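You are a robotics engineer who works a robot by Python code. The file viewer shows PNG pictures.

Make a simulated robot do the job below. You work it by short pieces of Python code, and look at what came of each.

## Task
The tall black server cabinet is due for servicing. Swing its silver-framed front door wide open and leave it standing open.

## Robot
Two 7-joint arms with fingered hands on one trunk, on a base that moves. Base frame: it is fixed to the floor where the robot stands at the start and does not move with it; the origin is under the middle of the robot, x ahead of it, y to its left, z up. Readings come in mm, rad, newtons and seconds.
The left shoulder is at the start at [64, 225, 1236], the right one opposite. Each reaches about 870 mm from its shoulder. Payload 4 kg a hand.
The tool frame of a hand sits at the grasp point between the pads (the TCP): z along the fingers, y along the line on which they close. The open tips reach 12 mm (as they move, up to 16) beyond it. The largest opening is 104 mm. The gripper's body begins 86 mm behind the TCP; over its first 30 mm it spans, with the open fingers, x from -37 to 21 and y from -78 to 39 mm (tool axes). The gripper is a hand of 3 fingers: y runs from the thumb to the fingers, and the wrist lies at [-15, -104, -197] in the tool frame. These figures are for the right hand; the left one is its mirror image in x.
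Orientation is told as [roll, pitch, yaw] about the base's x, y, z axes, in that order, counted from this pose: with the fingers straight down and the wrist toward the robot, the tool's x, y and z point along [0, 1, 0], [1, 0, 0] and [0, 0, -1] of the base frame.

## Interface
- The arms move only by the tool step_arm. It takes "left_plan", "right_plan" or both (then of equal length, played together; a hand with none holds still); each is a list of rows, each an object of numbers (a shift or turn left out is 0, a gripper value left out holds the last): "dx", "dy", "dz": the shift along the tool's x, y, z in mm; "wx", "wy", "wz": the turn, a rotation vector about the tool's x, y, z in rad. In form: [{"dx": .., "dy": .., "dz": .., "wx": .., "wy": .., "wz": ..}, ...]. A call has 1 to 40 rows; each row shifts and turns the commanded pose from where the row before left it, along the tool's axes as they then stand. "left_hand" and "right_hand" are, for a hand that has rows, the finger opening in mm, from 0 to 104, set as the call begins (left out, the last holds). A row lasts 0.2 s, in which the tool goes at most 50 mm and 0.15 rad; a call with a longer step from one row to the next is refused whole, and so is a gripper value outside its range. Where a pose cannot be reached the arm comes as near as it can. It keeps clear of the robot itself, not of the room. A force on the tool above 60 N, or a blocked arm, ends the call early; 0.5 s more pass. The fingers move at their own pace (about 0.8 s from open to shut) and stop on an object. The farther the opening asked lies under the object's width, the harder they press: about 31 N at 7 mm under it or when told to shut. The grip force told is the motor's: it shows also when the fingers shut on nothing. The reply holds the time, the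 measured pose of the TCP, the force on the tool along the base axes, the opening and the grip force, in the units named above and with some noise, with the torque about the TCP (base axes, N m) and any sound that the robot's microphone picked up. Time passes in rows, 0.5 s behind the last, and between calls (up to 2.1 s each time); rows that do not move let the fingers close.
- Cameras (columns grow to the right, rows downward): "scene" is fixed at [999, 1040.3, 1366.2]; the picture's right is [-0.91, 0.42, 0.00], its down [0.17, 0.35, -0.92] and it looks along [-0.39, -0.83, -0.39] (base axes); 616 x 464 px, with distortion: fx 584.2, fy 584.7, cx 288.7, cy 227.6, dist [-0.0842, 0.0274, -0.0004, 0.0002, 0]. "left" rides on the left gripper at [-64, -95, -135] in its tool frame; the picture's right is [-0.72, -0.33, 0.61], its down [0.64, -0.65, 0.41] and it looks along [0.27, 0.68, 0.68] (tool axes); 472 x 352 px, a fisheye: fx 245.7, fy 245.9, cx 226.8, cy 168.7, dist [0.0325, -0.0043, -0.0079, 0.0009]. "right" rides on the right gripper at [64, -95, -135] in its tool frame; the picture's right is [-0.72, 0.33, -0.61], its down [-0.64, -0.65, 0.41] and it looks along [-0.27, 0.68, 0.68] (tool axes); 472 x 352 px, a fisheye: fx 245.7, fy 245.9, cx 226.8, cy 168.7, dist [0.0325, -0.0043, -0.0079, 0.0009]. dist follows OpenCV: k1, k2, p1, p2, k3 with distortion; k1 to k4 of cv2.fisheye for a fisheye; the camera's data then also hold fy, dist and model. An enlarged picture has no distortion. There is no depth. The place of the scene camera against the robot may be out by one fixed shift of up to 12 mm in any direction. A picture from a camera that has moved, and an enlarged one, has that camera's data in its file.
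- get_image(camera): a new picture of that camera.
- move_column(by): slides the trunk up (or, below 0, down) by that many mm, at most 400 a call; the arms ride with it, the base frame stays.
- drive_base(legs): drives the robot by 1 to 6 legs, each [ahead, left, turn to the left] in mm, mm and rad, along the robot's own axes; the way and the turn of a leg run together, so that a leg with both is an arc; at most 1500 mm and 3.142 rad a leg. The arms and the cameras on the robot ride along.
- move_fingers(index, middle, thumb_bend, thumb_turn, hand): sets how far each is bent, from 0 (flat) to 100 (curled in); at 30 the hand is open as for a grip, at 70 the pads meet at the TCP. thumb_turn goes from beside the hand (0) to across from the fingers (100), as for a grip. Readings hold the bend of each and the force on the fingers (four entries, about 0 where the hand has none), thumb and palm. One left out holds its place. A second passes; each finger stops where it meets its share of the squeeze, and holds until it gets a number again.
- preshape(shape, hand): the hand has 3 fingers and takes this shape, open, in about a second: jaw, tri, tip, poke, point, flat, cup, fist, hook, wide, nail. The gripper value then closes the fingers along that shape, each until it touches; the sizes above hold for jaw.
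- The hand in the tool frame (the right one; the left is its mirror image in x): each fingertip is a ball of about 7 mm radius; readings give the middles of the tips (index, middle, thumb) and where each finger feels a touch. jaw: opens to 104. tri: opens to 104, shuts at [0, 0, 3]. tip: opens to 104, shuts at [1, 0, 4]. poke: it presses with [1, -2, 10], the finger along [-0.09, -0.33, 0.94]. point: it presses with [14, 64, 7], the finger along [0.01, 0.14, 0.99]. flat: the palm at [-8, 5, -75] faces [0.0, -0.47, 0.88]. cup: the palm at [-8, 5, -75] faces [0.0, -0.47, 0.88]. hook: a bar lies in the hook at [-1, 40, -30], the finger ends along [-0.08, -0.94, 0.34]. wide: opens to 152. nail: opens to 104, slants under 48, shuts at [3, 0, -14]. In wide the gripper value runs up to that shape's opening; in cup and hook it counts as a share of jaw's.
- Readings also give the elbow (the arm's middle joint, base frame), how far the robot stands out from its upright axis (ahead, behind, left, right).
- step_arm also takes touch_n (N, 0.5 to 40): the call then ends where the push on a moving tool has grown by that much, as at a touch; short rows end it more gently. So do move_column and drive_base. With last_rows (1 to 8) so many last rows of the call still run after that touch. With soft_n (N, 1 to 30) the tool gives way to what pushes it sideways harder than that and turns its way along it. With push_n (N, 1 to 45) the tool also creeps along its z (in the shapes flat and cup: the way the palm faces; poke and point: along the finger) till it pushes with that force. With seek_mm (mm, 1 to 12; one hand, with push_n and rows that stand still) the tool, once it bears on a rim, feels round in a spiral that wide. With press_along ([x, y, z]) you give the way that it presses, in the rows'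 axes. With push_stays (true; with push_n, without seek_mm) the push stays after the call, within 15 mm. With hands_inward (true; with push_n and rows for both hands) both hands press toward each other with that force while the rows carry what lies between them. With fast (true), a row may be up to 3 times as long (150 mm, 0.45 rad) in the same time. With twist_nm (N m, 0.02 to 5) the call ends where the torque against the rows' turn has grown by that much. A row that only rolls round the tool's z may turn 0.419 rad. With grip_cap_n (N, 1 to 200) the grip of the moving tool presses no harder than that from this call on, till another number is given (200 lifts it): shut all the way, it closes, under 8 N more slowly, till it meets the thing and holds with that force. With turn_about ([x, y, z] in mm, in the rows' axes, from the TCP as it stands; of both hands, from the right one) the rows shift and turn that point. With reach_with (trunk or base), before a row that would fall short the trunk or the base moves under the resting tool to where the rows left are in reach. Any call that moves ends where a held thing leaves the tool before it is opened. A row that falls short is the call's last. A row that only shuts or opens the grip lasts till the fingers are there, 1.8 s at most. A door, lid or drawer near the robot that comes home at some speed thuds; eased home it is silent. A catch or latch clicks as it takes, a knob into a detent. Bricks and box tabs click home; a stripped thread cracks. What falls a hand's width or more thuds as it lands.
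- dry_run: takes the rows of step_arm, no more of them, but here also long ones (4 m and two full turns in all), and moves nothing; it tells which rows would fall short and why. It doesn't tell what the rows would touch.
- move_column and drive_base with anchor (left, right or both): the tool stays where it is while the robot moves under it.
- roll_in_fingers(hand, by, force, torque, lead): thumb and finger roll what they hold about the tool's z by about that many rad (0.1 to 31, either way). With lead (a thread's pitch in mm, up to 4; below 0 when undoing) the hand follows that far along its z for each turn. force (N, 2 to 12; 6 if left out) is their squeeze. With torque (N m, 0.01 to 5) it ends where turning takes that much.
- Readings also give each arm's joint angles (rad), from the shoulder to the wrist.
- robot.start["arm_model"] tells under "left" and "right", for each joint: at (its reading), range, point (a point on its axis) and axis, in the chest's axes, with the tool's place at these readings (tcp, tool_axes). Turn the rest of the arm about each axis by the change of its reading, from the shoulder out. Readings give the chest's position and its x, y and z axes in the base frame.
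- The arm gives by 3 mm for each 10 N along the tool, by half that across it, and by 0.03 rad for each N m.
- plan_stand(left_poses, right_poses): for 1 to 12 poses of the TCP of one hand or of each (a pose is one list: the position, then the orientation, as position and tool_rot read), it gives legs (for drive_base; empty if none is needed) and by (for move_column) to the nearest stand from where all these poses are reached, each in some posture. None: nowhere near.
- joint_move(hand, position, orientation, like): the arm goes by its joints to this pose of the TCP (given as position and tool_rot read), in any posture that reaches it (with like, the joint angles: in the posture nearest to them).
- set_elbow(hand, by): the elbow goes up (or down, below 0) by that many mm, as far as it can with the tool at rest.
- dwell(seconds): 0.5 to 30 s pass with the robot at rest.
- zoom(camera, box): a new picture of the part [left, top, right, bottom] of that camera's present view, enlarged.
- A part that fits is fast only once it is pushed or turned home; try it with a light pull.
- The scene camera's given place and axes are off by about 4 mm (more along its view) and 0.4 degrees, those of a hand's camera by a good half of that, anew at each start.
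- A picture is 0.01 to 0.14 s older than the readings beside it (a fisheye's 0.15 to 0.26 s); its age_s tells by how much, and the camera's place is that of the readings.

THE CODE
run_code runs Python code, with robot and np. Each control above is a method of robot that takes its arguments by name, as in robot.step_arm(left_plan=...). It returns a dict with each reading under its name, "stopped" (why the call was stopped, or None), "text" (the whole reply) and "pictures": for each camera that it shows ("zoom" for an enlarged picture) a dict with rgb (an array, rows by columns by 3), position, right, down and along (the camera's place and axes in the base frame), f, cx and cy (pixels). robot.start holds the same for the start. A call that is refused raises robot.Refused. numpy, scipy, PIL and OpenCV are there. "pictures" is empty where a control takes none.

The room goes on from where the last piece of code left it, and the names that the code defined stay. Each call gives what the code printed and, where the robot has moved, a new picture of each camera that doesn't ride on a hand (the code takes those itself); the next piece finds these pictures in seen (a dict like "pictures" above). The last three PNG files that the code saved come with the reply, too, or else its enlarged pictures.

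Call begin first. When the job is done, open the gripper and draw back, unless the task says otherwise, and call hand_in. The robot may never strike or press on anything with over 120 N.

Request:
begin()

```text
The code runs in /workdir/runs/start0.
clock: 0.0
left_position: [347.8, 427.9, 1203.4]
left_tool_rot: [-0.001, 0.002, 0.0]
left_force: [0.6, 0.0, 0.1]
left_moment: [0.04, 0.0, -0.02]
left_gripper_width: 103.5
left_grasp_force: 0.0
left_shape: jaw
left_bend: [30.0, 30.0, 30.0, 97.0]
left_finger forces: [0.0, 0.0, 0.0, 0.1, 0.0, 0.0]
left_fingertips: [[-6.0, 57.8, 3.8], [10.8, 58.7, 4.3], [-0.3, -59.3, 2.1]]
left_joint angles: [-0.271, 1.29, 1.058, 2.267, 1.573, -1.759, 0.408]
left_elbow: [35.9, 538.7, 1174.4]
right_position: [607.5, 73.2, 1180.9]
right_tool_rot: [-0.001, 0.002, -0.001]
right_force: [0.0, 0.4, 0.1]
right_moment: [0.01, 0.0, 0.01]
right_gripper_width: 103.4
right_grasp_force: 0.1
right_shape: jaw
right_bend: [30.0, 30.0, 30.0, 97.0]
right_finger forces: [0.0, 0.0, 0.0, 0.0, 0.1, 0.0]
right_fingertips: [[5.8, 57.9, 2.5], [-11.4, 58.9, 3.8], [-0.3, -58.8, 2.1]]
right_joint angles: [1.714, 0.531, -1.161, 1.504, -2.005, 1.564, -1.838]
right_elbow: [401.1, -246.7, 1324.7]
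trunk travel left (down, up): [-650.0, 290.0]
robot x, y, heading: [-0.1, -0.2, 0.002]
stands out: [684.0, 332.0, 607.0, 312.0]
chest position: [2.9, 3.3, 1234.2]
chest axes: [[1.0, 0.0, -0.0021], [0.0, 1.0, -0.002], [0.0021, 0.002, 1.0]]
at 0 s; pictures: scene
```

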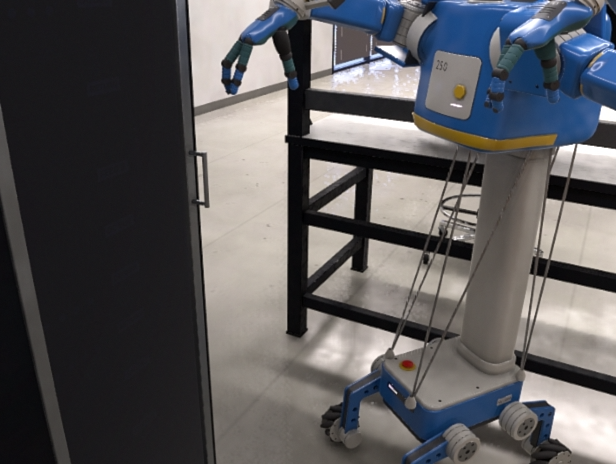

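```python
from PIL import Image
import json
print(robot.start.keys())
print(robot.start['arm_model'])
def save(p,name,scale=2):
    im=Image.fromarray(np.asarray(p['rgb']).astype(np.uint8))
    im=im.resize((im.width*scale,im.height*scale),Image.LANCZOS); im.save(name)
L=robot.get_image(camera='left'); R=robot.get_image(camera='right')
print(L['text'])
for k,v in L['pictures']['left'].items():
    if k!='rgb': print(k,v)
save(L['pictures']['left'],'l.png'); save(R['pictures']['right'],'r.png'); save(robot.start['pictures']['scene'],'s.png')
```

```text
dict_keys(['stopped', 'text', 'clock', 'left_position', 'left_tool_rot', 'left_force', 'left_moment', 'left_gripper_width', 'left_grasp_force', 'left_shape', 'left_bend', 'left_finger forces', 'left_fingertips', 'left_joint angles', 'left_elbow', 'right_position', 'right_tool_rot', 'right_force', 'right_moment', 'right_gripper_width', 'right_grasp_force', 'right_shape', 'right_bend', 'right_finger forces', 'right_fingertips', 'right_joint angles', 'right_elbow', 'trunk travel left (down, up)', 'robot x, y, heading', 'stands out', 'chest position', 'chest axes', 'pictures', 'arm_model'])
{'left': {'at': [-0.27, 1.29015, 1.0568, 2.26666, 1.57272, -1.75912, 0.40893], 'range': [[-1.15192, 2.96706], [-0.40143, 2.56563], [-2.56563, 2.56563], [0.03491, 2.51327], [-2.86234, 2.86234], [-2.00713, 2.00713], [-3.00197, 3.00197]], 'point': [[67.4, 152.5, 1.3], [61.9, 222.3, 2.2], [47.9, 314.0, -22.4], [35.3, 536.6, -59.2], [106.7, 523.9, 19.0], [238.3, 438.4, 169.7], [271.6, 438.6, 125.9]], 'axis': [[0.0006, -0.9547, -0.2975], [0.9643, 0.0794, -0.2527], [0.1458, -0.9555, 0.2563], [0.731, -0.0705, -0.6787], [-0.6051, 0.3929, -0.6925], [-0.3169, -0.9168, -0.2432], [-0.6043, -0.0026, 0.7968]], 'slides': [False, False, False, False, False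, False, False], 'tcp': [343.4, 423.9, -27.2], 'tool_axes': [[0.0, 1.0, 0.0032], [1.0, 0.0, 0.0031], [0.0031, 0.0032, -1.0]]}, 'right': {'at': [1.71356, 0.53093, -1.16029, 1.50447, -2.00591, 1.56451, -1.83783], 'range': [[-1.15192, 2.96706], [-0.40143, 2.56563], [-2.56563, 2.56563], [0.03491, 2.51327], [-2.86234, 2.86234], [-2.00713, 2.00713], [-3.00197, 3.00197]], 'point': [[67.4, -157.5, 0.7], [87.9, -220.6, 23.2], [180.3, -237.7, 42.5], [400.6, -248.2, 92.0], [451.0, -156.8, 113.9], [497.6, 53.0, 148.2], [530.8, 53.1, 104.4]], 'axis': [[-0.0006, -0.9559, 0.2936], [0.1443, -0.2906, -0.9459], [0.9631, -0.1781, 0.2016], [-0.2229, -0.1088, 0.9688], [0.214, 0.9641, 0.1575], [-0.7685, 0.2657, -0.5821], [0.6043, 0.0024, -0.7967]], 'slides': [False, False, False, False, False, False, False], 'tcp': [602.7, 68.7, -48.7], 'tool_axes': [[0.0001, 1.0, 0.0031], [1.0, -0.0001, 0.0032], [0.0032, 0.0031, -1.0]]}}
taken
position [ 253.2  364.4 1338.7]
right [-0.3266 -0.7191 -0.6135]
down [-0.6525  0.6411 -0.4041]
along [ 0.6837  0.2683 -0.6786]
f 245.7
cx 226.8
cy 168.7
fy 245.9
dist [ 0.0325 -0.0043 -0.0079  0.0009]
model fisheye
age_s 0.179
at 0 s; pictures: l.png, r.png, s.png
```

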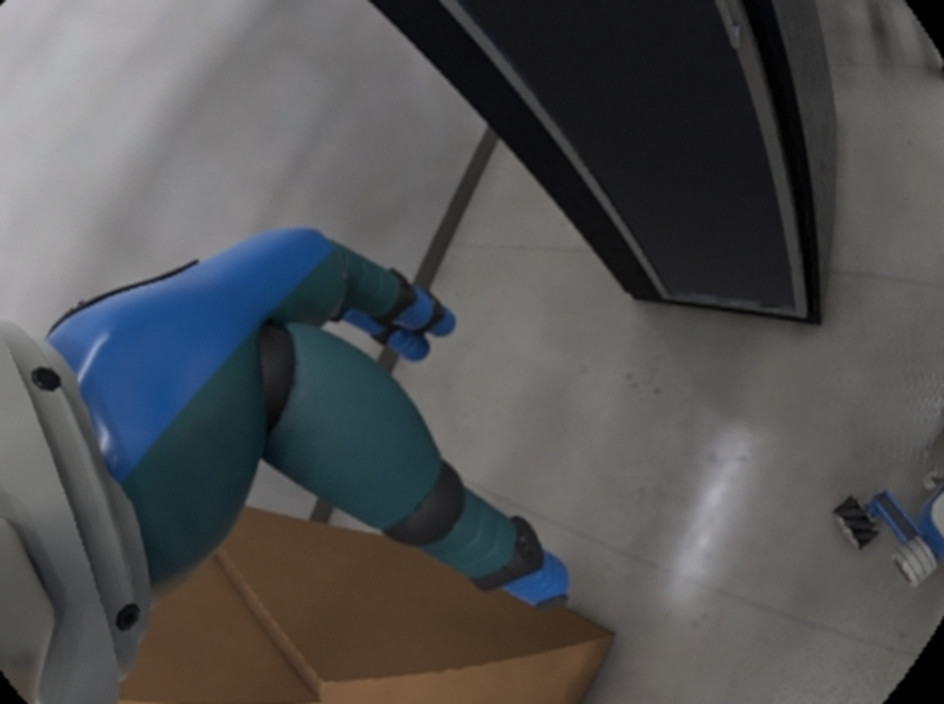

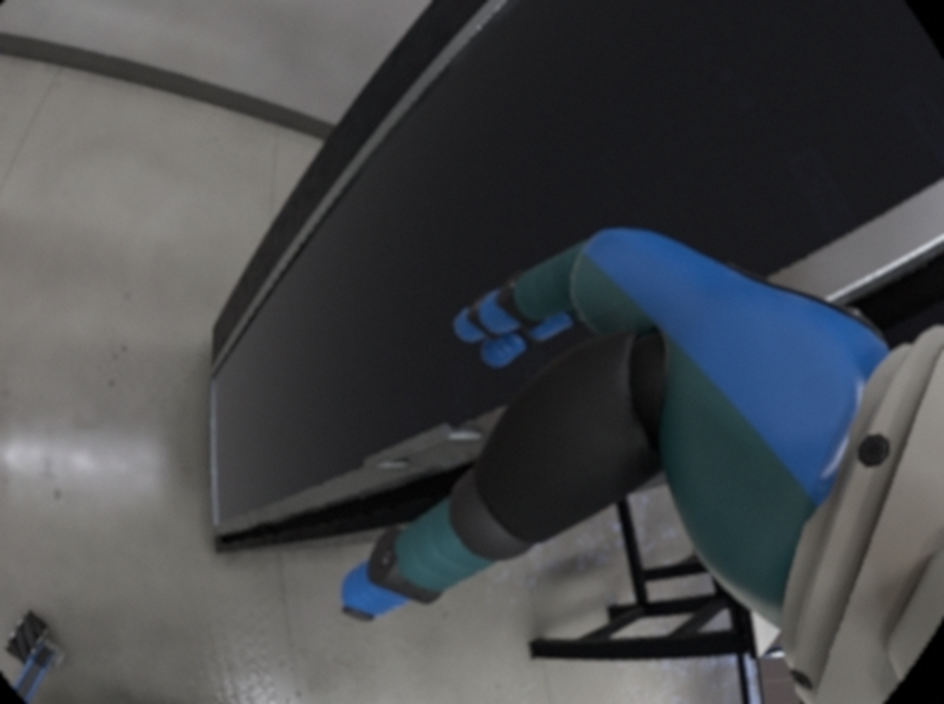

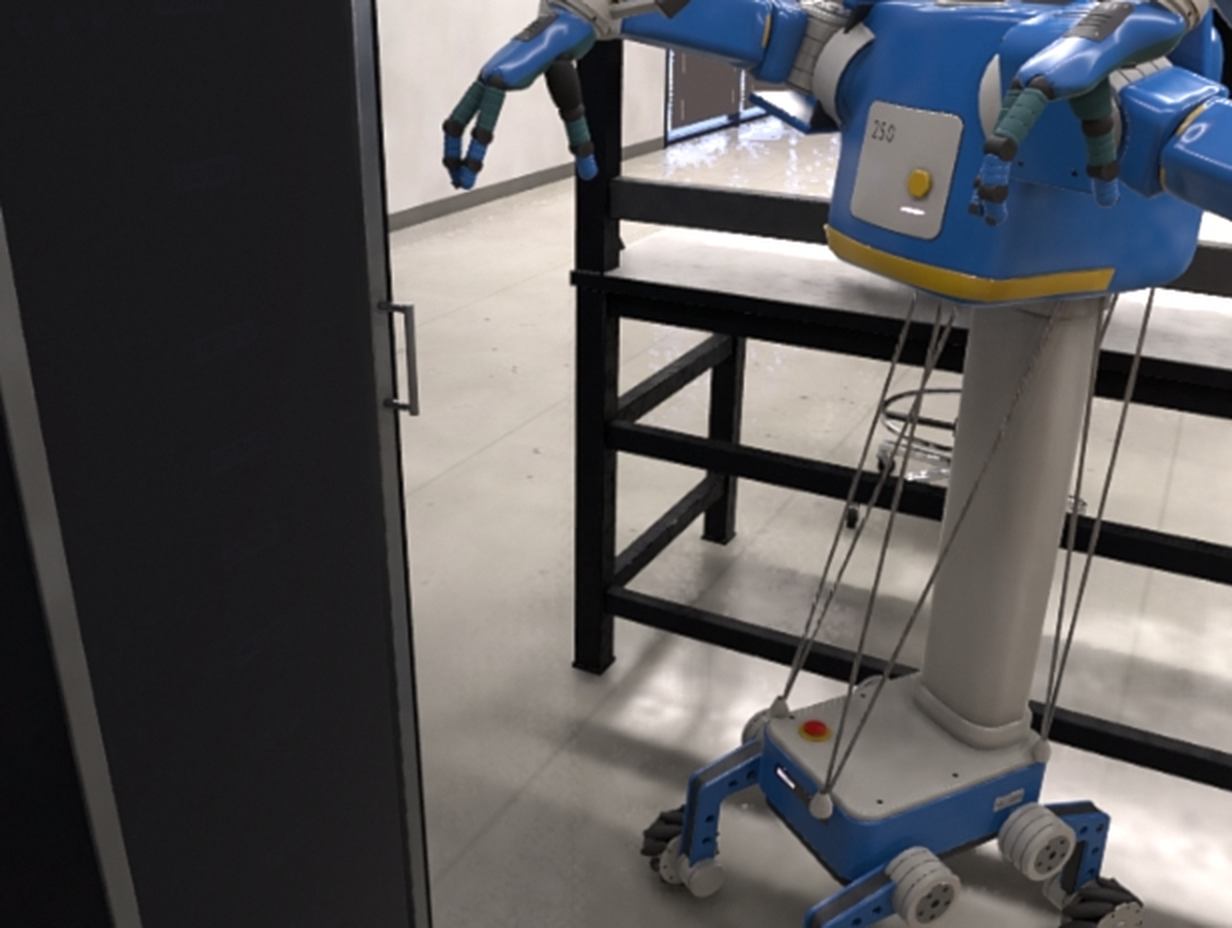

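```python
import cv2
def ray(p,u,v):
    K=np.array([[p['f'],0,p['cx']],[0,p.get('fy',p['f']),p['cy']],[0,0,1.]])
    pt=np.array([[[u,v]]],float)
    if p.get('model')=='fisheye':
        x=(u-p['cx'])/p['f']; y=(v-p['cy'])/p['fy']; td=np.hypot(x,y); k=p['dist']; t=td
        for _ in range(20):
            f=t*(1+k[0]*t**2+k[1]*t**4+k[2]*t**6+k[3]*t**8)-td
            t-=f/(1+3*k[0]*t**2+5*k[1]*t**4+7*k[2]*t**6+9*k[3]*t**8)
        d=np.array([np.sin(t)*x/max(td,1e-9),np.sin(t)*y/max(td,1e-9),np.cos(t)])
    elif p.get('dist') is not None:
        q=cv2.undistortPoints(pt,K,np.array(p['dist'],float))[0,0]; d=np.array([q[0],q[1],1])
    else:
        d=np.array([(u-p['cx'])/p['f'],(v-p['cy'])/p.get('fy',p['f']),1])
    w=d[0]*np.array(p['right'])+d[1]*np.array(p['down'])+d[2]*np.array(p['along'])
    return np.array(p['position'],float),w/np.linalg.norm(w)
def proj(p,X):
    X=np.array(X,float)-np.array(p['position']); c=np.array([X@p['right'],X@p['down'],X@p['along']])
    if p.get('model')=='fisheye':
        r=np.hypot(c[0],c[1]); t=np.arctan2(r,c[2]); k=p['dist']; td=t*(1+k[0]*t**2+k[1]*t**4+k[2]*t**6+k[3]*t**8)
        return np.array([p['cx']+p['f']*td*c[0]/r,p['cy']+p['fy']*td*c[1]/r])
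    x,y=c[0]/c[2],c[1]/c[2]
    if p.get('dist') is not None:
        k1,k2,p1,p2,k3=p['dist']; r2=x*x+y*y; s=1+k1*r2+k2*r2**2+k3*r2**3
        x,y=x*s+2*p1*x*y+p2*(r2+2*x*x), y*s+p1*(r2+2*y*y)+2*p2*x*y
    return np.array([p['cx']+p['f']*x,p['cy']+p.get('fy',p['f'])*y])
def onz(p,u,v,z=0):
    o,d=ray(p,u,v); return o+d*(z-o[2])/d[2]
def tri(rays):
    A=np.zeros((3,3));b=np.zeros(3)
    for o,d in rays:
        M=np.eye(3)-np.outer(d,d);A+=M;b+=M@o
    X=np.linalg.solve(A,b)
    return X,[float(np.linalg.norm(np.cross(X-o,d))) for o,d in rays]
np.set_printoptions(precision=1,suppress=True)
pl=L['pictures']['left'];pr=R['pictures']['right'];ps=robot.start['pictures']['scene']
print({k:v for k,v in ps.items() if k!='rgb'})
for n,(u,v) in dict(cabL=(634,298),cabR=(820,323),doorL=(665,300),doorR=(806,316),wall1=(495,135),wall2=(320,520),wheel=(855,530)).items(): print('L',n,onz(pl,u/2,v/2))
for n,(u,v) in dict(cabL=(212,330),cabR=(217,550),doorL=(212,378),doorR=(217,530),wall1=(0,55),wall2=(325,140),leg=(533,652)).items(): print('R',n,onz(pr,u/2,v/2))
for n,(u,v) in dict(leg=(594,668),leg2=(718,542),wall=(392,232),wall2=(665,145)).items(): print('S',n,onz(ps,u/2,v/2))
print(tri([ray(ps,415/2,412/2),ray(pl,735/2,45/2),ray(pr,378/2,465/2)]))
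print(tri([ray(ps,410/2,308/2),ray(pr,447/2,432/2)]))
z=robot.zoom(camera='scene',box=[160,130,240,230]); save(z['pictures']['zoom'],'z1.png',1)
z2=robot.zoom(camera='left',box=[300,0,440,170]); save(z2['pictures']['zoom'],'z2.png',1)
z3=robot.zoom(camera='right',box=[160,180,280,270]); save(z3['pictures']['zoom'],'z3.png',1)
```

```text
{'position': array([ 999. , 1040.3, 1366.2]), 'right': array([-0.9,  0.4,  0. ]), 'down': array([ 0.2,  0.4, -0.9]), 'along': array([-0.4, -0.8, -0.4]), 'f': 584.2, 'cx': 288.7, 'cy': 227.6, 'fy': 584.7, 'dist': array([-0.1,  0. , -0. ,  0. ,  0. ]), 'model': 'radial', 'age_s': 0.037}
L cabL [1185.7  271.3    0. ]
L cabR [705.6 -79.5   0. ]
L doorL [1101.9  202.6    0. ]
L doorR [749.5 -65.7   0. ]
L wall1 [2506.6  185.4    0. ]
L wall2 [1306.1 1847.2    0. ]
L wheel [231.  203.9   0. ]
R cabL [1197.2  298.4    0. ]
R cabR [704.2 -68.6   0. ]
R doorL [1081.3  207.3    0. ]
R doorR [748.3 -41.3   0. ]
R wall1 [1367.6 1670.2    0. ]
R wall2 [2204.3  543.7    0. ]
R leg [  911.1 -1202.7     0. ]
S leg [  93.5 -823.8    0. ]
S leg2 [ -441.7 -1208.      0. ]
S wall [ -748.8 -5118.6     0. ]
S wall2 [-3683.7 -7353.1     0. ]
(array([695.5,  10.1, 957.4]), [2.5307803619200113, 6.442541903020052, 4.976998173442851])
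(array([ 693.8,   11.5, 1064.5]), [0.1956286968687021, 0.19562869686850765])
at 0 s; pictures: z1.png, z2.png, z3.png
```

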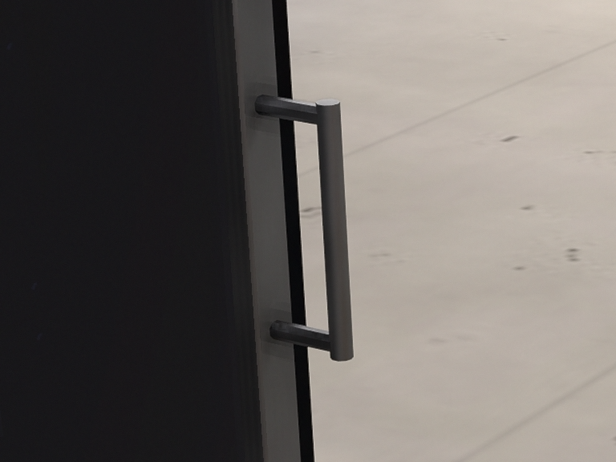

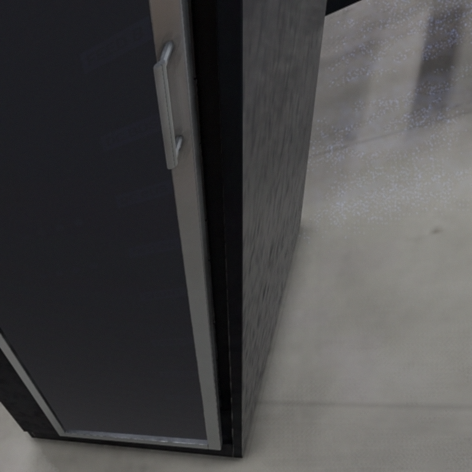

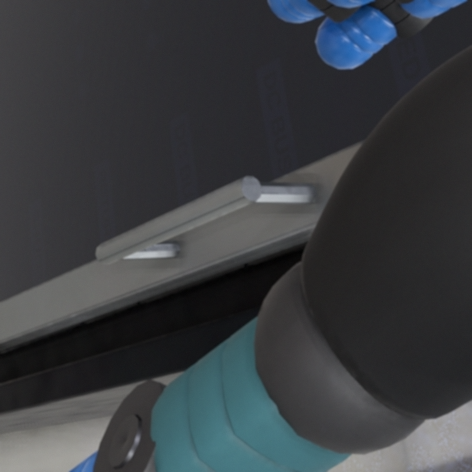

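```python
for n,(u,v) in dict(boxcorner=(612,635),boxb2=(245,505),boxb3=(580,700)).items(): print('L',n,onz(pl,u/2,v/2))
c=onz(pl,306,317.5)
o,d=ray(pl,161,341); 
t=np.linalg.norm(c[:2]-o[:2])/np.linalg.norm(d[:2]); top=o+t*d; print('top',top)
print(onz(pl,109,275,top[2]), onz(pl,160,351,top[2]))
Z=z['pictures']['zoom'];Z2=z2['pictures']['zoom'];Z3=z3['pictures']['zoom']
print('bar top',tri([ray(Z,328,102),ray(Z2,159,66),ray(Z3,250,188)]))
print('bar bot',tri([ray(Z,342,357),ray(Z2,171,165),ray(Z3,103,254)]))
print('post top',tri([ray(Z,260,104),ray(Z2,169,47),ray(Z3,311,194)]))
print('post bot',tri([ray(Z,275,329),ray(Z2,179,140),ray(Z3,177,249)]))
z4=robot.zoom(camera='left',box=[0,150,400,352]); save(z4['pictures']['zoom'],'z1.png',1)
z5=robot.zoom(camera='left',box=[200,0,420,200]); save(z5['pictures']['zoom'],'z2.png',2)
z6=robot.zoom(camera='right',box=[80,60,260,300]); save(z6['pictures']['zoom'],'z3.png',2)
```

```text
L boxcorner [362.7 869.2   0. ]
L boxb2 [1710.1 2444.     0. ]
L boxb3 [ 236.1 1037.1    0. ]
top [366.1 868.4 942.8]
[ 647.7 1082.7  942.8] [343.3 882.  942.8]
bar top (array([ 694. ,   13.4, 1064.7]), [4.844462847559493, 5.170742995738701, 0.8190556536950633])
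bar bot (array([694.7,  13.3, 955.7]), [2.9799144459127516, 3.257912812078518, 1.0743805373854183])
post top (array([ 714.6,  -15.2, 1059. ]), [4.907205949272552, 5.050245194344884, 0.8047259370205923])
post bot (array([715. , -15.6, 960.5]), [3.989992818619723, 5.066962415766554, 1.258458833347783])
at 0 s; pictures: z1.png, z2.png, z3.png
```

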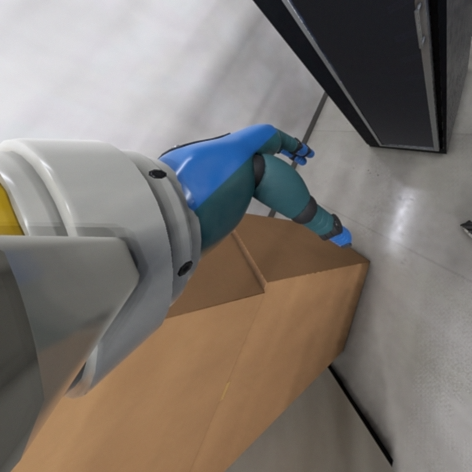

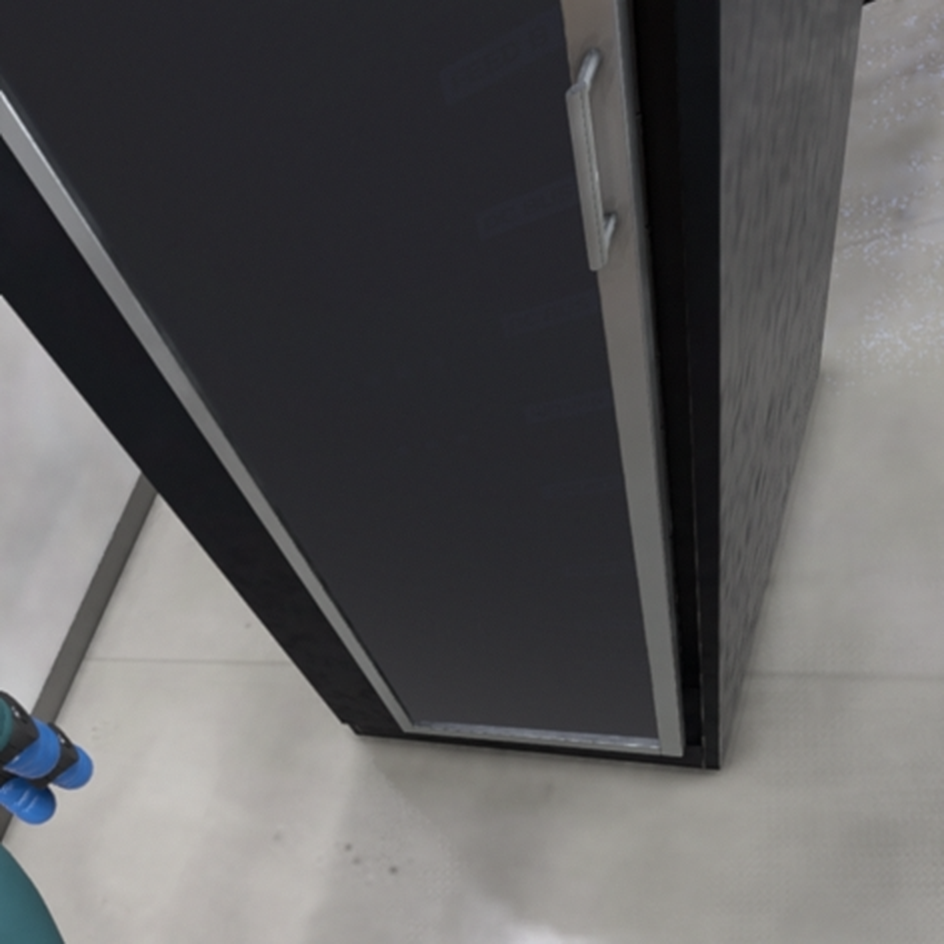

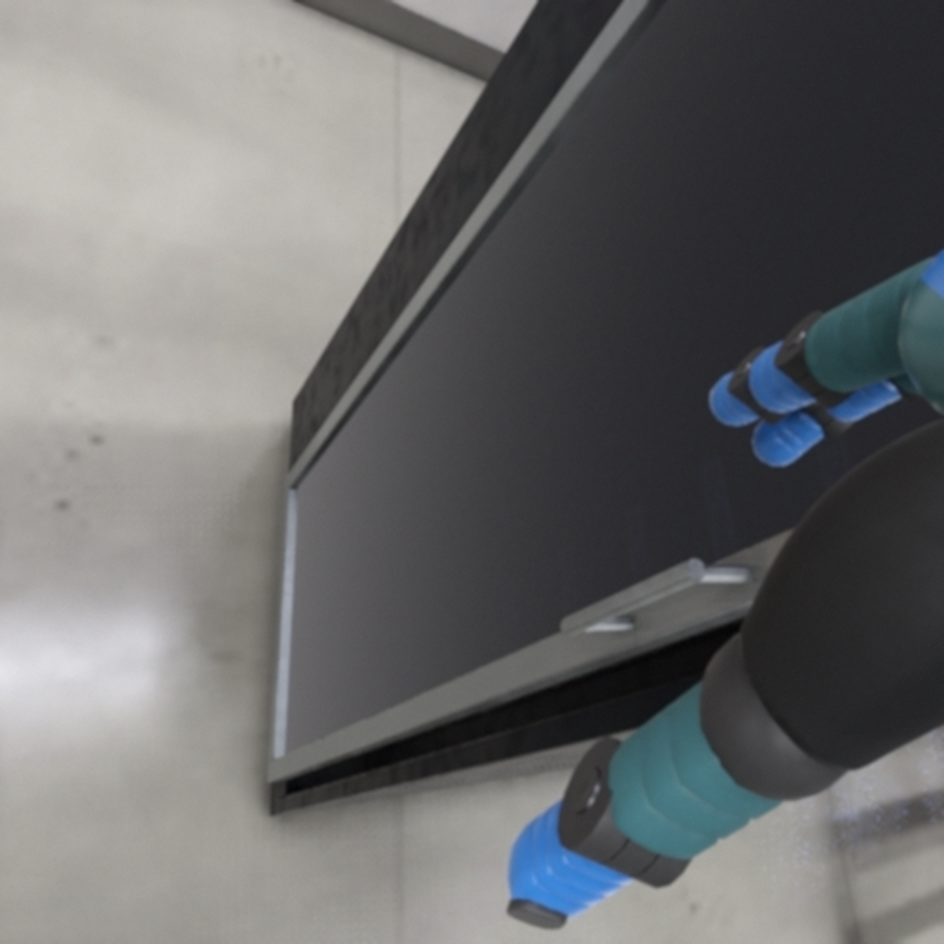

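```python
from scipy.spatial.transform import Rotation as Rot
Z4=z4['pictures']['zoom'];Z5=z5['pictures']['zoom'];Z6=z6['pictures']['zoom']
a=np.radians(36.3); U=np.array([np.cos(a),np.sin(a),0]); N=np.array([-np.sin(a),np.cos(a),0]); UP=np.array([0,0,1.])
def un(X): X=np.array(X,float); return np.array([X[:2]@U[:2],X[:2]@N[:2],X[2] if len(X)>2 else 0])
def onplane(p,u,v,P0,n):
    o,d=ray(p,u,v); return o+d*((P0-o)@n)/(d@n)
P0=np.array([715,-15.4,1000])
for n,(u,v) in dict(c=(369,262),c2=(343,350),l1=(329,366),l2=(393,460)).items(): print(n,onz(Z4,u,v),un(onz(Z4,u,v)))
for n,(u,v) in dict(cabL=(356,736),cabR=(720,769),cabback=(822,372)).items(): print(n,un(onz(Z5,u/2,v/2)))
for n,(u,v) in dict(cabL=(293,403),cabR=(271,814)).items(): print(n,un(onz(Z6,u/2,v/2)))
for n,(u,v) in dict(l1=(0,130),l2=(405,733),r1=(622,0),r2=(682,755)).items(): print('L',n,un(onplane(Z5,u/2,v/2,P0,N)))
for n,(u,v) in dict(l1=(622,0),l2=(288,478),r1=(740,610),r2=(271,782)).items(): print('R',n,un(onplane(Z6,u/2,v/2,P0,N)))
for n,(u,v) in dict(l1=(0,425),l2=(112,925),i1=(0,205),i2=(141,925)).items(): print('S',n,un(onplane(ps,u/2,v/2,P0,N)))
print(un([694,13,1010]),un(P0))
print(tri([ray(Z5,405/2,733/2),ray(Z6,288/2,478/2)]))
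R0=np.array([[0,1,0],[1,0,0],[0,0,-1.]]).T
def rpy2R(r): return Rot.from_euler('xyz',r).as_matrix()@R0
def R2rpy(R): return Rot.from_matrix(R@R0.T).as_euler('xyz')
last=robot.start
def pose(h,r=None):
    r=r or last
    return np.array(r[h+'_position'],float),rpy2R(r[h+'_tool_rot'])
def rows_between(p0,Ra,p1,Rb,step=30,ang=0.1,n=None):
    rv=Rot.from_matrix(Ra.T@Rb).as_rotvec()
    if n is None: n=max(1,int(np.ceil(max(np.linalg.norm(p1-p0)/step,np.linalg.norm(rv)/ang))))
    rows=[];R=Ra.copy()
    for i in range(n):
        d=R.T@((p1-p0)/n); w=rv/n
        rows.append(dict(dx=d[0],dy=d[1],dz=d[2],wx=w[0],wy=w[1],wz=w[2])); R=R@Rot.from_rotvec(w).as_matrix()
    return [{k:float(v) for k,v in r.items()} for r in rows]
def RL(yawdeg):
    t=np.radians(yawdeg); z=np.array([np.cos(t),np.sin(t),0]); x=np.array([0,0,-1.]); return np.array([x,np.cross(z,x),z]).T
p,Rr=pose('right'); 
print(robot.dry_run(right_plan=rows_between(p,Rr,np.array([400,-230,1180.]),Rr))['text'])
p,Rl=pose('left')
print(robot.dry_run(left_plan=rows_between(p,Rl,np.array([600,160,1030.]),RL(-40)))['text'])
```

```text
c [361.1 869.1   0. ] [805.6 486.6   0. ]
c2 [  14.3 1334.1    0. ] [ 801.4 1066.7    0. ]
l1 [ -29.  1485.9    0. ] [ 856.3 1214.7    0. ]
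l2 [-355.9 1235.7    0. ] [ 444.7 1206.6    0. ]
cabL [1110.2 -471.8    0. ]
cabR [ 515.4 -474.9    0. ]
cabback [  506.2 -1263.5     0. ]
cabL [1147.3 -471.3    0. ]
cabR [ 519.8 -469.7    0. ]
L l1 [ 964.5 -435.7 1213. ]
L l2 [ 959.8 -435.7  113.3]
L r1 [ 552.8 -435.7 1074.1]
L r2 [ 551.7 -435.7  121.3]
R l1 [ 957.8 -435.7 1039.6]
R l2 [ 948.9 -435.7  160.8]
R r1 [ 552.5 -435.7 1049.1]
R r2 [ 552.9 -435.7  152.8]
S l1 [ 981.2 -435.7 1084.2]
S l2 [ 979.  -435.7  638.5]
S i1 [ 951.  -435.7 1226.2]
S i2 [ 952.3 -435.7  615.4]
[ 567.  -400.4 1010. ] [ 567.1 -435.7 1000. ]
(array([1058.7,  214.2,   74.1]), [2.76867130498492, 2.7686713049849994])
every row is in reach
right fingertips at the last pose, as now bent (base frame): [[458.0, -225.0, 1179.0], [459.0, -242.0, 1178.0], [341.0, -231.0, 1180.0]]
every row is in reach
left fingertips at the last pose, as now bent (base frame): [[639.0, 202.0, 1037.0], [641.0, 202.0, 1020.0], [563.0, 113.0, 1031.0]]
at 0 s; pictures: scene
```

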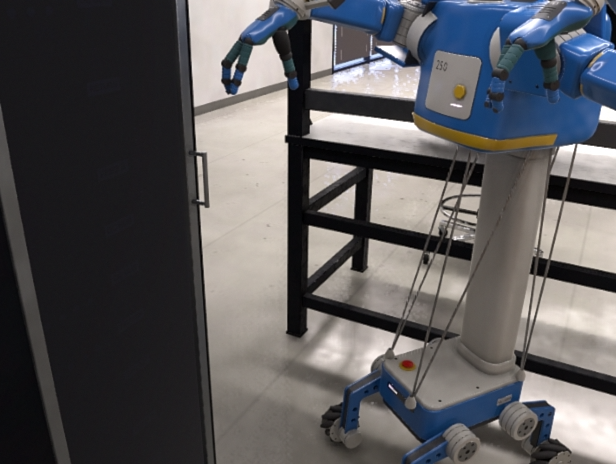

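```python
def show(r):
    global last; last=r
    print('stopped:',r['stopped'],'| clock',r['clock'],'| base',r['robot x, y, heading'],'| out',r['stands out'],'| chest',r['chest position'])
    for h in ('left','right'):
        if h+'_position' in r:
            print(h,r[h+'_position'],r[h+'_tool_rot'],'F',r[h+'_force'],'M',r[h+'_moment'],'w',r[h+'_gripper_width'],r[h+'_grasp_force'],'elbow',r[h+'_elbow'],'un',un(r[h+'_elbow']),'q',r[h+'_joint angles'])
    return r
def goto(h,p1,R1=None,step=30,ang=0.1,**kw):
    p,Ra=pose(h); R1=Ra if R1 is None else R1
    rows=rows_between(p,Ra,np.array(p1,float),R1,step,ang)
    return show(robot.step_arm(**{h+'_plan':rows},**kw))
r=goto('right',[520,-60,1180],step=25)
r=goto('right',[420,-200,1150],step=25)
print(r['text'])
```

```text
stopped: None | clock 2.6 | base [-0.1, -0.2, 0.002] | out [596.0, 333.0, 606.0, 455.0] | chest [2.0, 1.5, 1233.8]
left [349.2, 428.4, 1202.9] [-0.002, 0.002, 0.0] F [-0.1, 0.4, -0.4] M [-0.02, 0.03, -0.01] w 103.5 0.1 elbow [35.9, 538.7, 1174.4] un [ 347.9  412.9 1174.4] q [-0.271, 1.29, 1.054, 2.264, 1.573, -1.758, 0.408]
right [519.7, -64.1, 1182.2] [-0.001, 0.002, -0.001] F [0.3, 0.0, 0.1] M [-0.02, 0.03, 0.03] w 103.4 0.1 elbow [352.1, -390.4, 1327.9] un [  52.6 -523.1 1327.9] q [1.58, 0.997, -1.056, 2.089, -1.897, 1.625, -1.74]
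stopped: None | clock 5.5 | base [-0.1, -0.2, 0.002] | out [501.0, 333.0, 607.0, 567.0] | chest [-0.0, 1.3, 1226.7]
left [348.8, 428.3, 1203.2] [-0.002, 0.002, 0.0] F [-0.5, -0.5, -0.2] M [0.01, -0.02, 0.02] w 103.5 0.1 elbow [40.3, 537.8, 1173.0] un [ 350.9  409.6 1173. ] q [-0.276, 1.314, 1.068, 2.248, 1.59, -1.756, 0.41]
right [425.1, -192.0, 1149.4] [0.0, 0.004, -0.002] F [-0.2, -0.7, 0.6] M [0.02, -0.02, -0.01] w 103.4 0.0 elbow [253.7, -496.0, 1226.6] un [ -89.2 -549.9 1226.6] q [0.927, 1.274, -0.361, 2.496, -1.848, 1.785, -1.892]
clock: 5.5
left_position: [348.8, 428.3, 1203.2]
left_tool_rot: [-0.002, 0.002, 0.0]
left_force: [-0.5, -0.5, -0.2]
left_moment: [0.01, -0.02, 0.02]
left_gripper_width: 103.5
left_grasp_force: 0.1
left_shape: jaw
left_bend: [30.0, 30.0, 30.0, 97.0]
left_finger forces: [0.1, 0.1, 0.1, 0.0, 0.0, 0.0]
left_fingertips: [[-6.0, 57.8, 3.8], [10.8, 58.7, 4.3], [-0.3, -59.3, 2.1]]
left_joint angles: [-0.276, 1.314, 1.068, 2.248, 1.59, -1.756, 0.41]
left_elbow: [40.3, 537.8, 1173.0]
right_position: [425.1, -192.0, 1149.4]
right_tool_rot: [0.0, 0.004, -0.002]
right_force: [-0.2, -0.7, 0.6]
right_moment: [0.02, -0.02, -0.01]
right_gripper_width: 103.4
right_grasp_force: 0.0
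right_shape: jaw
right_bend: [30.0, 30.0, 30.0, 97.0]
right_finger forces: [0.0, 0.1, 0.0, 0.1, 0.0, 0.0]
right_fingertips: [[5.8, 57.9, 2.5], [-11.4, 58.9, 3.8], [-0.3, -58.8, 2.1]]
right_joint angles: [0.927, 1.274, -0.361, 2.496, -1.848, 1.785, -1.892]
right_elbow: [253.7, -496.0, 1226.6]
right hand out of reach, approached as far as the arm can: row 7 (row 7: joint 4 at its end (1 is at the shoulder); short by 6.0 mm and 0.0 rad)
right joints allow a turn about the tool's z of: [5.236, -0.873]
trunk travel left (down, up): [-650.0, 290.0]
robot x, y, heading: [-0.1, -0.2, 0.002]
stands out: [501.0, 333.0, 607.0, 567.0]
chest position: [-0.0, 1.3, 1226.7]
chest axes: [[1.0, 0.0, -0.0011], [0.0, 1.0, -0.0007], [0.0011, 0.0007, 1.0]]
at 5 s; pictures: scene
```

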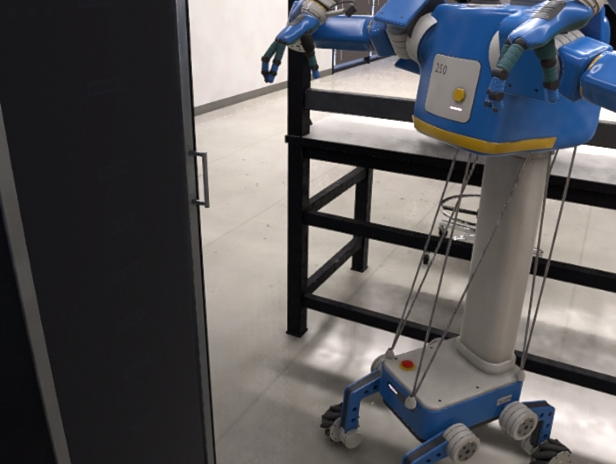

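```python
from scipy.optimize import least_squares
AM=robot.start['arm_model']
def fk(h,q):
    m=AM[h]; R=np.eye(3); t=np.zeros(3); pts=[]
    for i in range(7):
        p=np.array(m['point'][i]); ax=np.array(m['axis'][i]); ax=ax/np.linalg.norm(ax)
        pts.append(R@p+t)
        Ri=Rot.from_rotvec(ax*(q[i]-m['at'][i])).as_matrix()
        t=t+R@(p-Ri@p); R=R@Ri
    return R@np.array(m['tcp'])+t, R@np.array(m['tool_axes']).T, np.array(pts)
def ik(h,p,Rt,q0,w=0.5,qref=None):
    lo,hi=np.array(AM[h]['range']).T; lo=lo+.03;hi=hi-.03
    qref=np.array(q0 if qref is None else qref)
    def f(q):
        P,R,_=fk(h,q); return np.r_[P-p,300*Rot.from_matrix(Rt.T@R).as_rotvec(),w*(q-qref)]
    s=least_squares(f,np.clip(q0,lo,hi),bounds=(lo,hi)); return s.x,np.linalg.norm(s.fun[:6])
np.set_printoptions(precision=2,suppress=True)
P,Rr,pts=fk('right',last['right_joint angles']); print(P+last['chest position'],pts+last['chest position'])
for q in ([0,0,0,0.05,0,0,0],[0,0.3,0,1.57,0,0,0],[0,0.1,0,1.8,0,0,0],[0.2,0.1,0,1.8,0,0,0],[-0.2,0.,0,2.0,0,0,0]):
    P,Rr,pts=fk('right',q); print(q,P,R2rpy(Rr),'z',Rr[:,2],'x',Rr[:,0],'elbow',pts[3],'wrist',pts[5])
```

```text
[ 421.03 -193.18 1152.42] [[  67.4  -156.2  1227.4 ]
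 [  83.98 -223.82 1235.16]
 [ 127.09 -309.19 1227.58]
 [ 251.7  -497.75 1224.71]
 [ 290.94 -410.45 1271.75]
 [ 316.77 -208.93 1349.76]
 [ 349.78 -208.81 1305.82]]
[0, 0, 0, 0.05, 0, 0, 0] [  61.2  -210.67 -862.44] [0.   0.59 0.  ] z [-0.56  0.   -0.83] x [0. 1. 0.] elbow [  98.08 -226.91 -319.39] wrist [  84.85 -226.25 -640.5 ]
[0, 0.3, 0, 1.57, 0, 0, 0] [ 638.56 -326.3  -371.24] [-0.47 -0.87  0.37] z [ 0.8  -0.18 -0.57] x [ 0.    0.96 -0.29] elbow [  98.05 -321.49 -305.29] wrist [ 418.07 -330.37 -333.47]
[0, 0.1, 0, 1.8, 0, 0, 0] [ 639.04 -238.01 -259.1 ] [-0.24 -1.15  0.22] z [ 0.92 -0.04 -0.4 ] x [ 0.   1.  -0.1] elbow [  98.08 -258.85 -317.86] wrist [ 416.4  -254.61 -273.85]
[0.2, 0.1, 0, 1.8, 0, 0, 0] [ 681.68 -203.1  -145.35] [-0.43 -1.33  0.46] z [ 0.98  0.02 -0.22] x [-0.04  0.99 -0.1 ] elbow [ 163.87 -255.15 -305.65] wrist [ 467.25 -232.58 -202.01]
[-0.2, 0.0, 0, 2.0, 0, 0, 0] [ 572.99 -243.17 -253.72] [-0.01 -1.17 -0.05] z [ 0.92 -0.06 -0.39] x [ 0.06  1.   -0.  ] elbow [  32.63 -226.75 -319.01] wrist [ 350.01 -245.27 -271.95]
at 5 s; pictures: none, as the robot has not moved
```

```python
for q in ([-0.2,0.15,0,1.0,-1.5,0,0],[-0.3,0.15,0,1.3,-1.5,0,0],[-0.3,0.15,0,1.3,1.5,0,0],[-0.3,0.15,0,1.3,0,0,0],[-0.3,0.15,0,1.3,-1.5,0,-1.5]):
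    P,Rr,pts=fk('right',q); print(q,P,R2rpy(Rr),'z',Rr[:,2],'x',Rr[:,0],'y',Rr[:,1],'elbow',pts[3],'wrist',pts[5],'cam',P+Rr@[64,-95,-135])
def B(u,n,z=0): return u*U+n*N+z*UP
H=B(972,-445); bar0=np.array([694,13,1010.])
def Rz(t): return Rot.from_euler('z',t).as_matrix()
def barat(deg): return H+Rz(-np.radians(deg))@(bar0-H)
def chestT(bx,by,hd,zc): return np.array([bx,by,zc]),Rz(np.radians(hd))
for (bx,by,hd,zc) in [(0,0,0,1230),(100,150,0,1230),(150,250,0,1230),(200,300,0,1230)]:
  for off in (0,20):
    c,Rc=chestT(bx,by,hd,zc); q=np.array([0.3,0.4,0,1.6,0,0,0]); print('base',bx,by,un([bx,by]),'off',off)
    for th in (0,20,40,60,75,90):
        q,e=ik('left',Rc.T@(barat(th)-c),Rc.T@RL(-53.7+off-th),q)
        pts=fk('left',q)[2]; print('  ',th,round(e,1),q,'elbow',un(Rc@pts[3]+c).round(),'wrist',un(Rc@pts[5]+c).round())
```

```text
[-0.2, 0.15, 0, 1.0, -1.5, 0, 0] [ 385.62 -380.26 -713.03] [-0.98  0.51  0.97] z [ 0.53 -0.7  -0.49] x [-0.69 -0.02 -0.72] y [ 0.5   0.72 -0.49] elbow [  30.5  -274.51 -315.31] wrist [ 240.1  -317.38 -555.14] cam [ 223.12 -355.35 -647.31]
[-0.3, 0.15, 0, 1.3, -1.5, 0, 0] [ 425.95 -376.26 -627.8 ] [-1.17  0.4   0.9 ] z [ 0.62 -0.69 -0.36] x [-0.53 -0.04 -0.85] y [ 0.57  0.72 -0.39] elbow [  -2.91 -272.91 -310.19] wrist [ 250.94 -314.42 -502.87] cam [ 253.25 -353.54 -596.1 ]
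[-0.3, 0.15, 0, 1.3, 1.5, 0, 0] [ 445.28 -303.72 -613.23] [ 0.99  0.15 -1.04] z [ 0.68  0.49 -0.55] x [0.54 0.18 0.83] y [ 0.5  -0.85 -0.15] elbow [  -2.91 -272.91 -310.19] wrist [ 250.98 -314.41 -502.81] cam [ 340.44 -277.95 -472.91]
[-0.3, 0.15, 0, 1.3, 0, 0, 0] [ 418.74 -329.55 -650.09] [-0.17 -0.36  0.01] z [ 0.35 -0.16 -0.92] x [ 0.04  0.99 -0.15] y [0.94 0.01 0.35] elbow [  -2.91 -272.91 -310.19] wrist [ 250.96 -314.38 -502.85] cam [ 285.27 -246.08 -569.06]
[-0.3, 0.15, 0, 1.3, -1.5, 0, -1.5] [ 453.54 -356.94 -587.76] [ 2.8   1.47 -0.46] z [ 0.99 -0.12  0.09] x [-0.12 -0.99  0.03] y [ 0.09 -0.04 -0.99] elbow [  -2.91 -272.91 -310.19] wrist [ 250.94 -314.42 -502.87] cam [ 303.91 -400.54 -503.77]
base 0 0 [0. 0. 0.] off 0
   0 0.0 [ 0.28 -0.32  0.09  1.57  0.57 -0.38  0.72] elbow [213.  -7. 945.] wrist [ 463. -203.  995.]
   20 0.0 [ 0.27  0.02  0.3   1.61  1.29 -0.91  0.38] elbow [286.  80. 931.] wrist [576. -44. 995.]
   40 0.0 [ 0.56  0.4   0.51  0.95  1.65 -1.46  0.06] elbow [ 420.  116. 1006.] wrist [737.  68. 995.]
   60 104.8 [ 1.    0.68  1.45  0.19  0.55 -1.84 -0.3 ] elbow [ 503.  131. 1139.] wrist [ 808.  135. 1037.]
   75 228.1 [ 1.04  0.73  1.47  0.19  0.44 -1.91 -0.29] elbow [ 509.  140. 1158.] wrist [ 819.  154. 1075.]
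   90 355.2 [ 1.09  0.75  1.44  0.19  0.36 -1.92 -0.32] elbow [ 513.  137. 1174.] wrist [ 827.  148. 1106.]
base 0 0 [0. 0. 0.] off 20
   0 0.0 [ 0.24 -0.37 -0.09  1.54 -1.13 -0.33  2.34] elbow [189. -15. 948.] wrist [ 401. -251.  995.]
   20 0.0 [ 0.19  0.59 -0.4   1.81 -0.38 -0.28  2.56] elbow [358. 219. 971.] wrist [502. -67. 995.]
   40 0.0 [ 0.3   0.96 -0.41  1.39 -0.26  0.5   2.82] elbow [ 422.  277. 1059.] wrist [660.  71. 995.]
   60 47.4 [ 0.96  0.86 -1.52  0.19  0.49  1.48  2.74] elbow [ 499.  138. 1128.] wrist [ 800.  149. 1015.]
   75 170.6 [ 1.01  0.92 -1.59  0.19  0.47  1.52  2.79] elbow [ 506.  148. 1149.] wrist [ 813.  170. 1057.]
   90 297.7 [ 1.06  0.94 -1.54  0.19  0.34  1.51  2.83] elbow [ 510.  146. 1165.] wrist [ 822.  165. 1088.]
base 100 150 [169.39  61.69   0.  ] off 0
   0 0.0 [ 0.04 -0.37 -0.44  1.64 -0.75 -0.29  1.98] elbow [311.  75. 939.] wrist [ 463. -203.  995.]
   20 0.0 [ 0.19  0.55 -0.62  1.97 -0.13 -0.24  2.25] elbow [515. 270. 960.] wrist [576. -44. 995.]
   40 0.0 [ 0.35  1.06 -0.71  1.72 -0.05  0.48  2.62] elbow [ 602.  346. 1082.] wrist [737.  68. 995.]
   60 0.0 [ 0.75  0.92 -0.88  0.77 -0.19  1.44  2.8 ] elbow [ 655.  246. 1109.] wrist [927. 117. 995.]
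   75 93.3 [ 1.05  0.78 -1.55  0.19  0.26  1.86  2.73] elbow [ 671.  164. 1138.] wrist [ 974.  139. 1034.]
   90 217.8 [ 1.11  0.81 -1.54  0.19  0.15  1.91  2.74] elbow [ 678.  164. 1159.] wrist [ 987.  140. 1075.]
base 100 150 [169.39  61.69   0.  ] off 20
   0 0.0 [ 0.14 -0.37 -0.63  1.49  1.62  0.77 -0.36] elbow [325.  57. 945.] wrist [ 401. -251.  995.]
   20 0.0 [ 0.11  0.37 -0.69  2.04  2.37  0.62 -0.51] elbow [462. 245. 931.] wrist [502. -67. 995.]
   40 0.0 [ 0.06  0.88 -0.45  1.96  2.63 -0.04 -0.25] elbow [ 533.  365. 1019.] wrist [660.  71. 995.]
   60 0.0 [ 0.35  0.96 -0.41  1.27  2.75 -0.93 -0.22] elbow [ 600.  330. 1065.] wrist [855. 146. 995.]
   75 39.1 [ 0.93  0.77 -0.79  0.18  2.83 -1.66 -0.34] elbow [ 668.  176. 1126.] wrist [ 968.  165. 1012.]
   90 163.8 [ 1.    0.82 -0.88  0.18  2.83 -1.69 -0.3 ] elbow [ 675.  177. 1148.] wrist [ 983.  167. 1056.]
base 150 250 [268.89 112.68   0.  ] off 0
   0 0.0 [ 0.12 -0.37 -0.74  1.49 -1.33 -0.54  2.64] elbow [418. 111. 945.] wrist [ 463. -203.  995.]
   20 0.0 [ 0.26  0.42 -0.88  2.01 -0.62 -0.49  2.62] elbow [604. 273. 947.] wrist [576. -44. 995.]
   40 0.0 [ 0.27  0.9  -0.71  1.95 -0.42  0.19  2.83] elbow [ 675.  380. 1033.] wrist [737.  68. 995.]
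   60 0.0 [ 0.5   0.97 -0.69  1.35 -0.33  1.04  2.88] elbow [ 724.  351. 1079.] wrist [927. 117. 995.]
   75 20.8 [ 1.05  0.66 -1.48  0.19  0.18  1.87  2.71] elbow [ 760.  179. 1123.] wrist [1053.  119. 1005.]
   90 142.2 [ 1.13  0.71 -1.58  0.19  0.17  1.94  2.72] elbow [ 770.  183. 1147.] wrist [1071.  127. 1052.]
base 150 250 [268.89 112.68   0.  ] off 20
   0 0.0 [ 0.41 -0.37 -0.96  1.24  1.78  1.21 -0.18] elbow [464.  63. 969.] wrist [ 401. -251.  995.]
   20 0.0 [ 0.25  0.28 -1.02  1.99  2.16  0.93 -0.36] elbow [572. 240. 931.] wrist [502. -67. 995.]
   40 0.0 [ 0.16  0.84 -0.75  2.14  2.34  0.31 -0.07] elbow [ 643.  391. 1011.] wrist [660.  71. 995.]
   60 0.0 [ 0.19  0.93 -0.41  1.67  2.64 -0.61 -0.16] elbow [ 667.  403. 1042.] wrist [855. 146. 995.]
   75 0.0 [ 0.62  0.83 -0.5   0.88  2.64 -1.33 -0.2 ] elbow [ 736.  301. 1073.] wrist [1012.  156.  995.]
   90 89.4 [ 1.02  0.71 -0.91  0.18  2.83 -1.73 -0.33] elbow [ 768.  198. 1137.] wrist [1070.  157. 1032.]
base 200 300 [338.79 123.38   0.  ] off 0
   0 0.0 [ 0.17 -0.37 -0.94  1.42 -1.39 -0.76  2.79] elbow [491. 114. 948.] wrist [ 463. -203.  995.]
   20 0.0 [ 0.25  0.33 -1.03  2.03 -0.77 -0.63  2.66] elbow [650. 263. 935.] wrist [576. -44. 995.]
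   40 0.0 [ 0.24  0.85 -0.8   2.1  -0.56  0.01  2.87] elbow [ 731.  388. 1018.] wrist [737.  68. 995.]
   60 0.0 [ 0.38  0.99 -0.67  1.63 -0.37  0.85  2.89] elbow [ 774.  390. 1069.] wrist [927. 117. 995.]
   75 0.0 [ 0.75  0.81 -0.76  0.85 -0.41  1.55  2.88] elbow [ 820.  282. 1090.] wrist [1074.  110.  995.]
   90 88.1 [ 1.12  0.65 -1.56  0.19  0.15  1.98  2.7 ] elbow [ 833.  178. 1138.] wrist [1128.  107. 1033.]
base 200 300 [338.79 123.38   0.  ] off 20
   0 0.0 [ 0.81 -0.37 -1.35  1.12  2.26  1.63  0.01] elbow [ 577.   17. 1023.] wrist [ 401. -251.  995.]
   20 0.0 [ 0.75  0.29 -1.52  1.97  2.3   1.52 -0.04] elbow [ 734.  155. 1005.] wrist [502. -67. 995.]
   40 0.0 [ 0.82  0.98 -1.61  2.26  2.14  0.99  0.38] elbow [ 825.  318. 1115.] wrist [660.  71. 995.]
   60 0.0 [ 1.23  1.28 -2.02  1.92  1.29  0.86  1.55] elbow [ 843.  350. 1243.] wrist [855. 146. 995.]
   75 0.0 [ 1.34  1.1  -2.2   1.31  0.91  1.26  2.15] elbow [ 856.  292. 1241.] wrist [1012.  156.  995.]
   90 36.9 [ 1.07  0.68 -1.66  0.19  0.39  1.78  2.71] elbow [ 833.  195. 1127.] wrist [1127.  140. 1011.]
at 5 s; pictures: none, as the robot has not moved
```

```python
def toB(r=None):
    r=r or last
    return np.array(r['chest position']),np.array(r['chest axes']).T
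qg=np.array([-0.3,0.12,0,1.15,-0.3,0,0]); q0=np.array(last['right_joint angles']); c,Rc=toB()
for s in np.linspace(0,1,6):
    P,Rr,pts=fk('right',q0+s*(qg-q0)); print(s,(Rc@P+c).round(),un(Rc@P+c).round(),un(Rc@pts[3]+c).round())
P,Rr,_=fk('right',qg)
r=show(robot.joint_move(hand='right',position=(Rc@P+c).tolist(),orientation=R2rpy(Rc@Rr).tolist(),like=qg.tolist()))
```

```text
0.0 [ 421. -193. 1152.] [ 225. -405. 1152.] [ -92. -550. 1225.]
0.2 [ 433.  -88. 1135.] [ 297. -328. 1135.] [ -76. -534. 1132.]
0.4 [ 511.  -73. 1154.] [ 368. -362. 1154.] [ -83. -488. 1041.]
0.6000000000000001 [ 621. -176. 1063.] [ 396. -510. 1063.] [-105. -412.  969.]
0.8 [ 605. -310.  803.] [ 304. -608.  803.] [-134. -316.  925.]
1.0 [ 360. -329.  515.] [  96. -478.  515.] [-158. -210.  915.]
stopped: None | clock 8.8 | base [-0.1, -0.2, 0.002] | out [434.0, 333.0, 607.0, 360.0] | chest [0.4, 2.1, 1226.2]
left [347.7, 429.2, 1202.1] [-0.002, 0.002, 0.0] F [1.0, 0.2, 1.3] M [-0.01, 0.01, -0.01] w 103.5 0.0 elbow [37.0, 542.5, 1173.8] un [ 350.99  415.31 1173.8 ] q [-0.276, 1.314, 1.066, 2.246, 1.59, -1.756, 0.41]
right [361.2, -330.1, 514.1] [-0.356, -0.159, 0.211] F [0.2, 0.3, -0.8] M [0.02, 0.01, -0.03] w 103.5 0.1 elbow [-1.8, -260.1, 917.2] un [-155.43 -208.56  917.2 ] q [-0.305, 0.126, -0.002, 1.152, -0.346, 0.007, 0.052]
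at 9 s; pictures: scene
```

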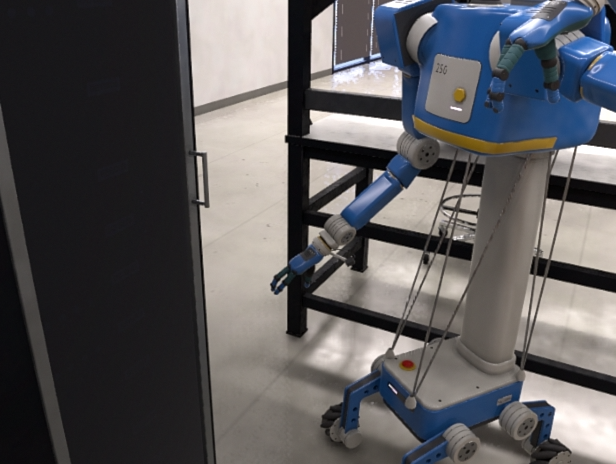

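```python
r=goto('left',bar0+170*N+np.array([0,0,10]),RL(-53.7),step=25,ang=0.08)
print(r['text'].split('right_position')[0])
L=robot.get_image(camera='left'); save(L['pictures']['left'],'l.png')
```

```text
stopped: None | clock 14.1 | base [-0.1, -0.2, 0.002] | out [651.0, 333.0, 336.0, 360.0] | chest [0.9, 0.7, 1234.0]
left [592.2, 148.7, 1020.6] [-1.568, 0.001, 0.638] F [0.2, -0.9, 0.2] M [0.02, 0.01, 0.02] w 103.5 0.0 elbow [84.2, 281.0, 916.4] un [234.21 176.62 916.4 ] q [-0.051, 0.176, -0.065, 2.009, 0.6, -0.405, 1.187]
right [361.7, -330.1, 513.8] [-0.356, -0.161, 0.213] F [0.0, 0.3, -0.6] M [0.0, 0.03, 0.0] w 103.5 0.1 elbow [3.2, -260.4, 921.1] un [-151.58 -211.76  921.1 ] q [-0.284, 0.11, 0.021, 1.105, -0.358, 0.038, 0.04]
clock: 14.1
left_position: [592.2, 148.7, 1020.6]
left_tool_rot: [-1.568, 0.001, 0.638]
left_force: [0.2, -0.9, 0.2]
left_moment: [0.02, 0.01, 0.02]
left_gripper_width: 103.5
left_grasp_force: 0.0
left_shape: jaw
left_bend: [30.0, 30.0, 30.0, 97.0]
left_finger forces: [0.0, 0.1, 0.0, 0.0, 0.0, 0.0]
left_fingertips: [[-6.0, 57.8, 3.8], [10.8, 58.7, 4.3], [-0.3, -59.3, 2.1]]
left_joint angles: [-0.051, 0.176, -0.065, 2.009, 0.6, -0.405, 1.187]
left_elbow: [84.2, 281.0, 916.4]
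at 14 s; pictures: scene, l.png
```

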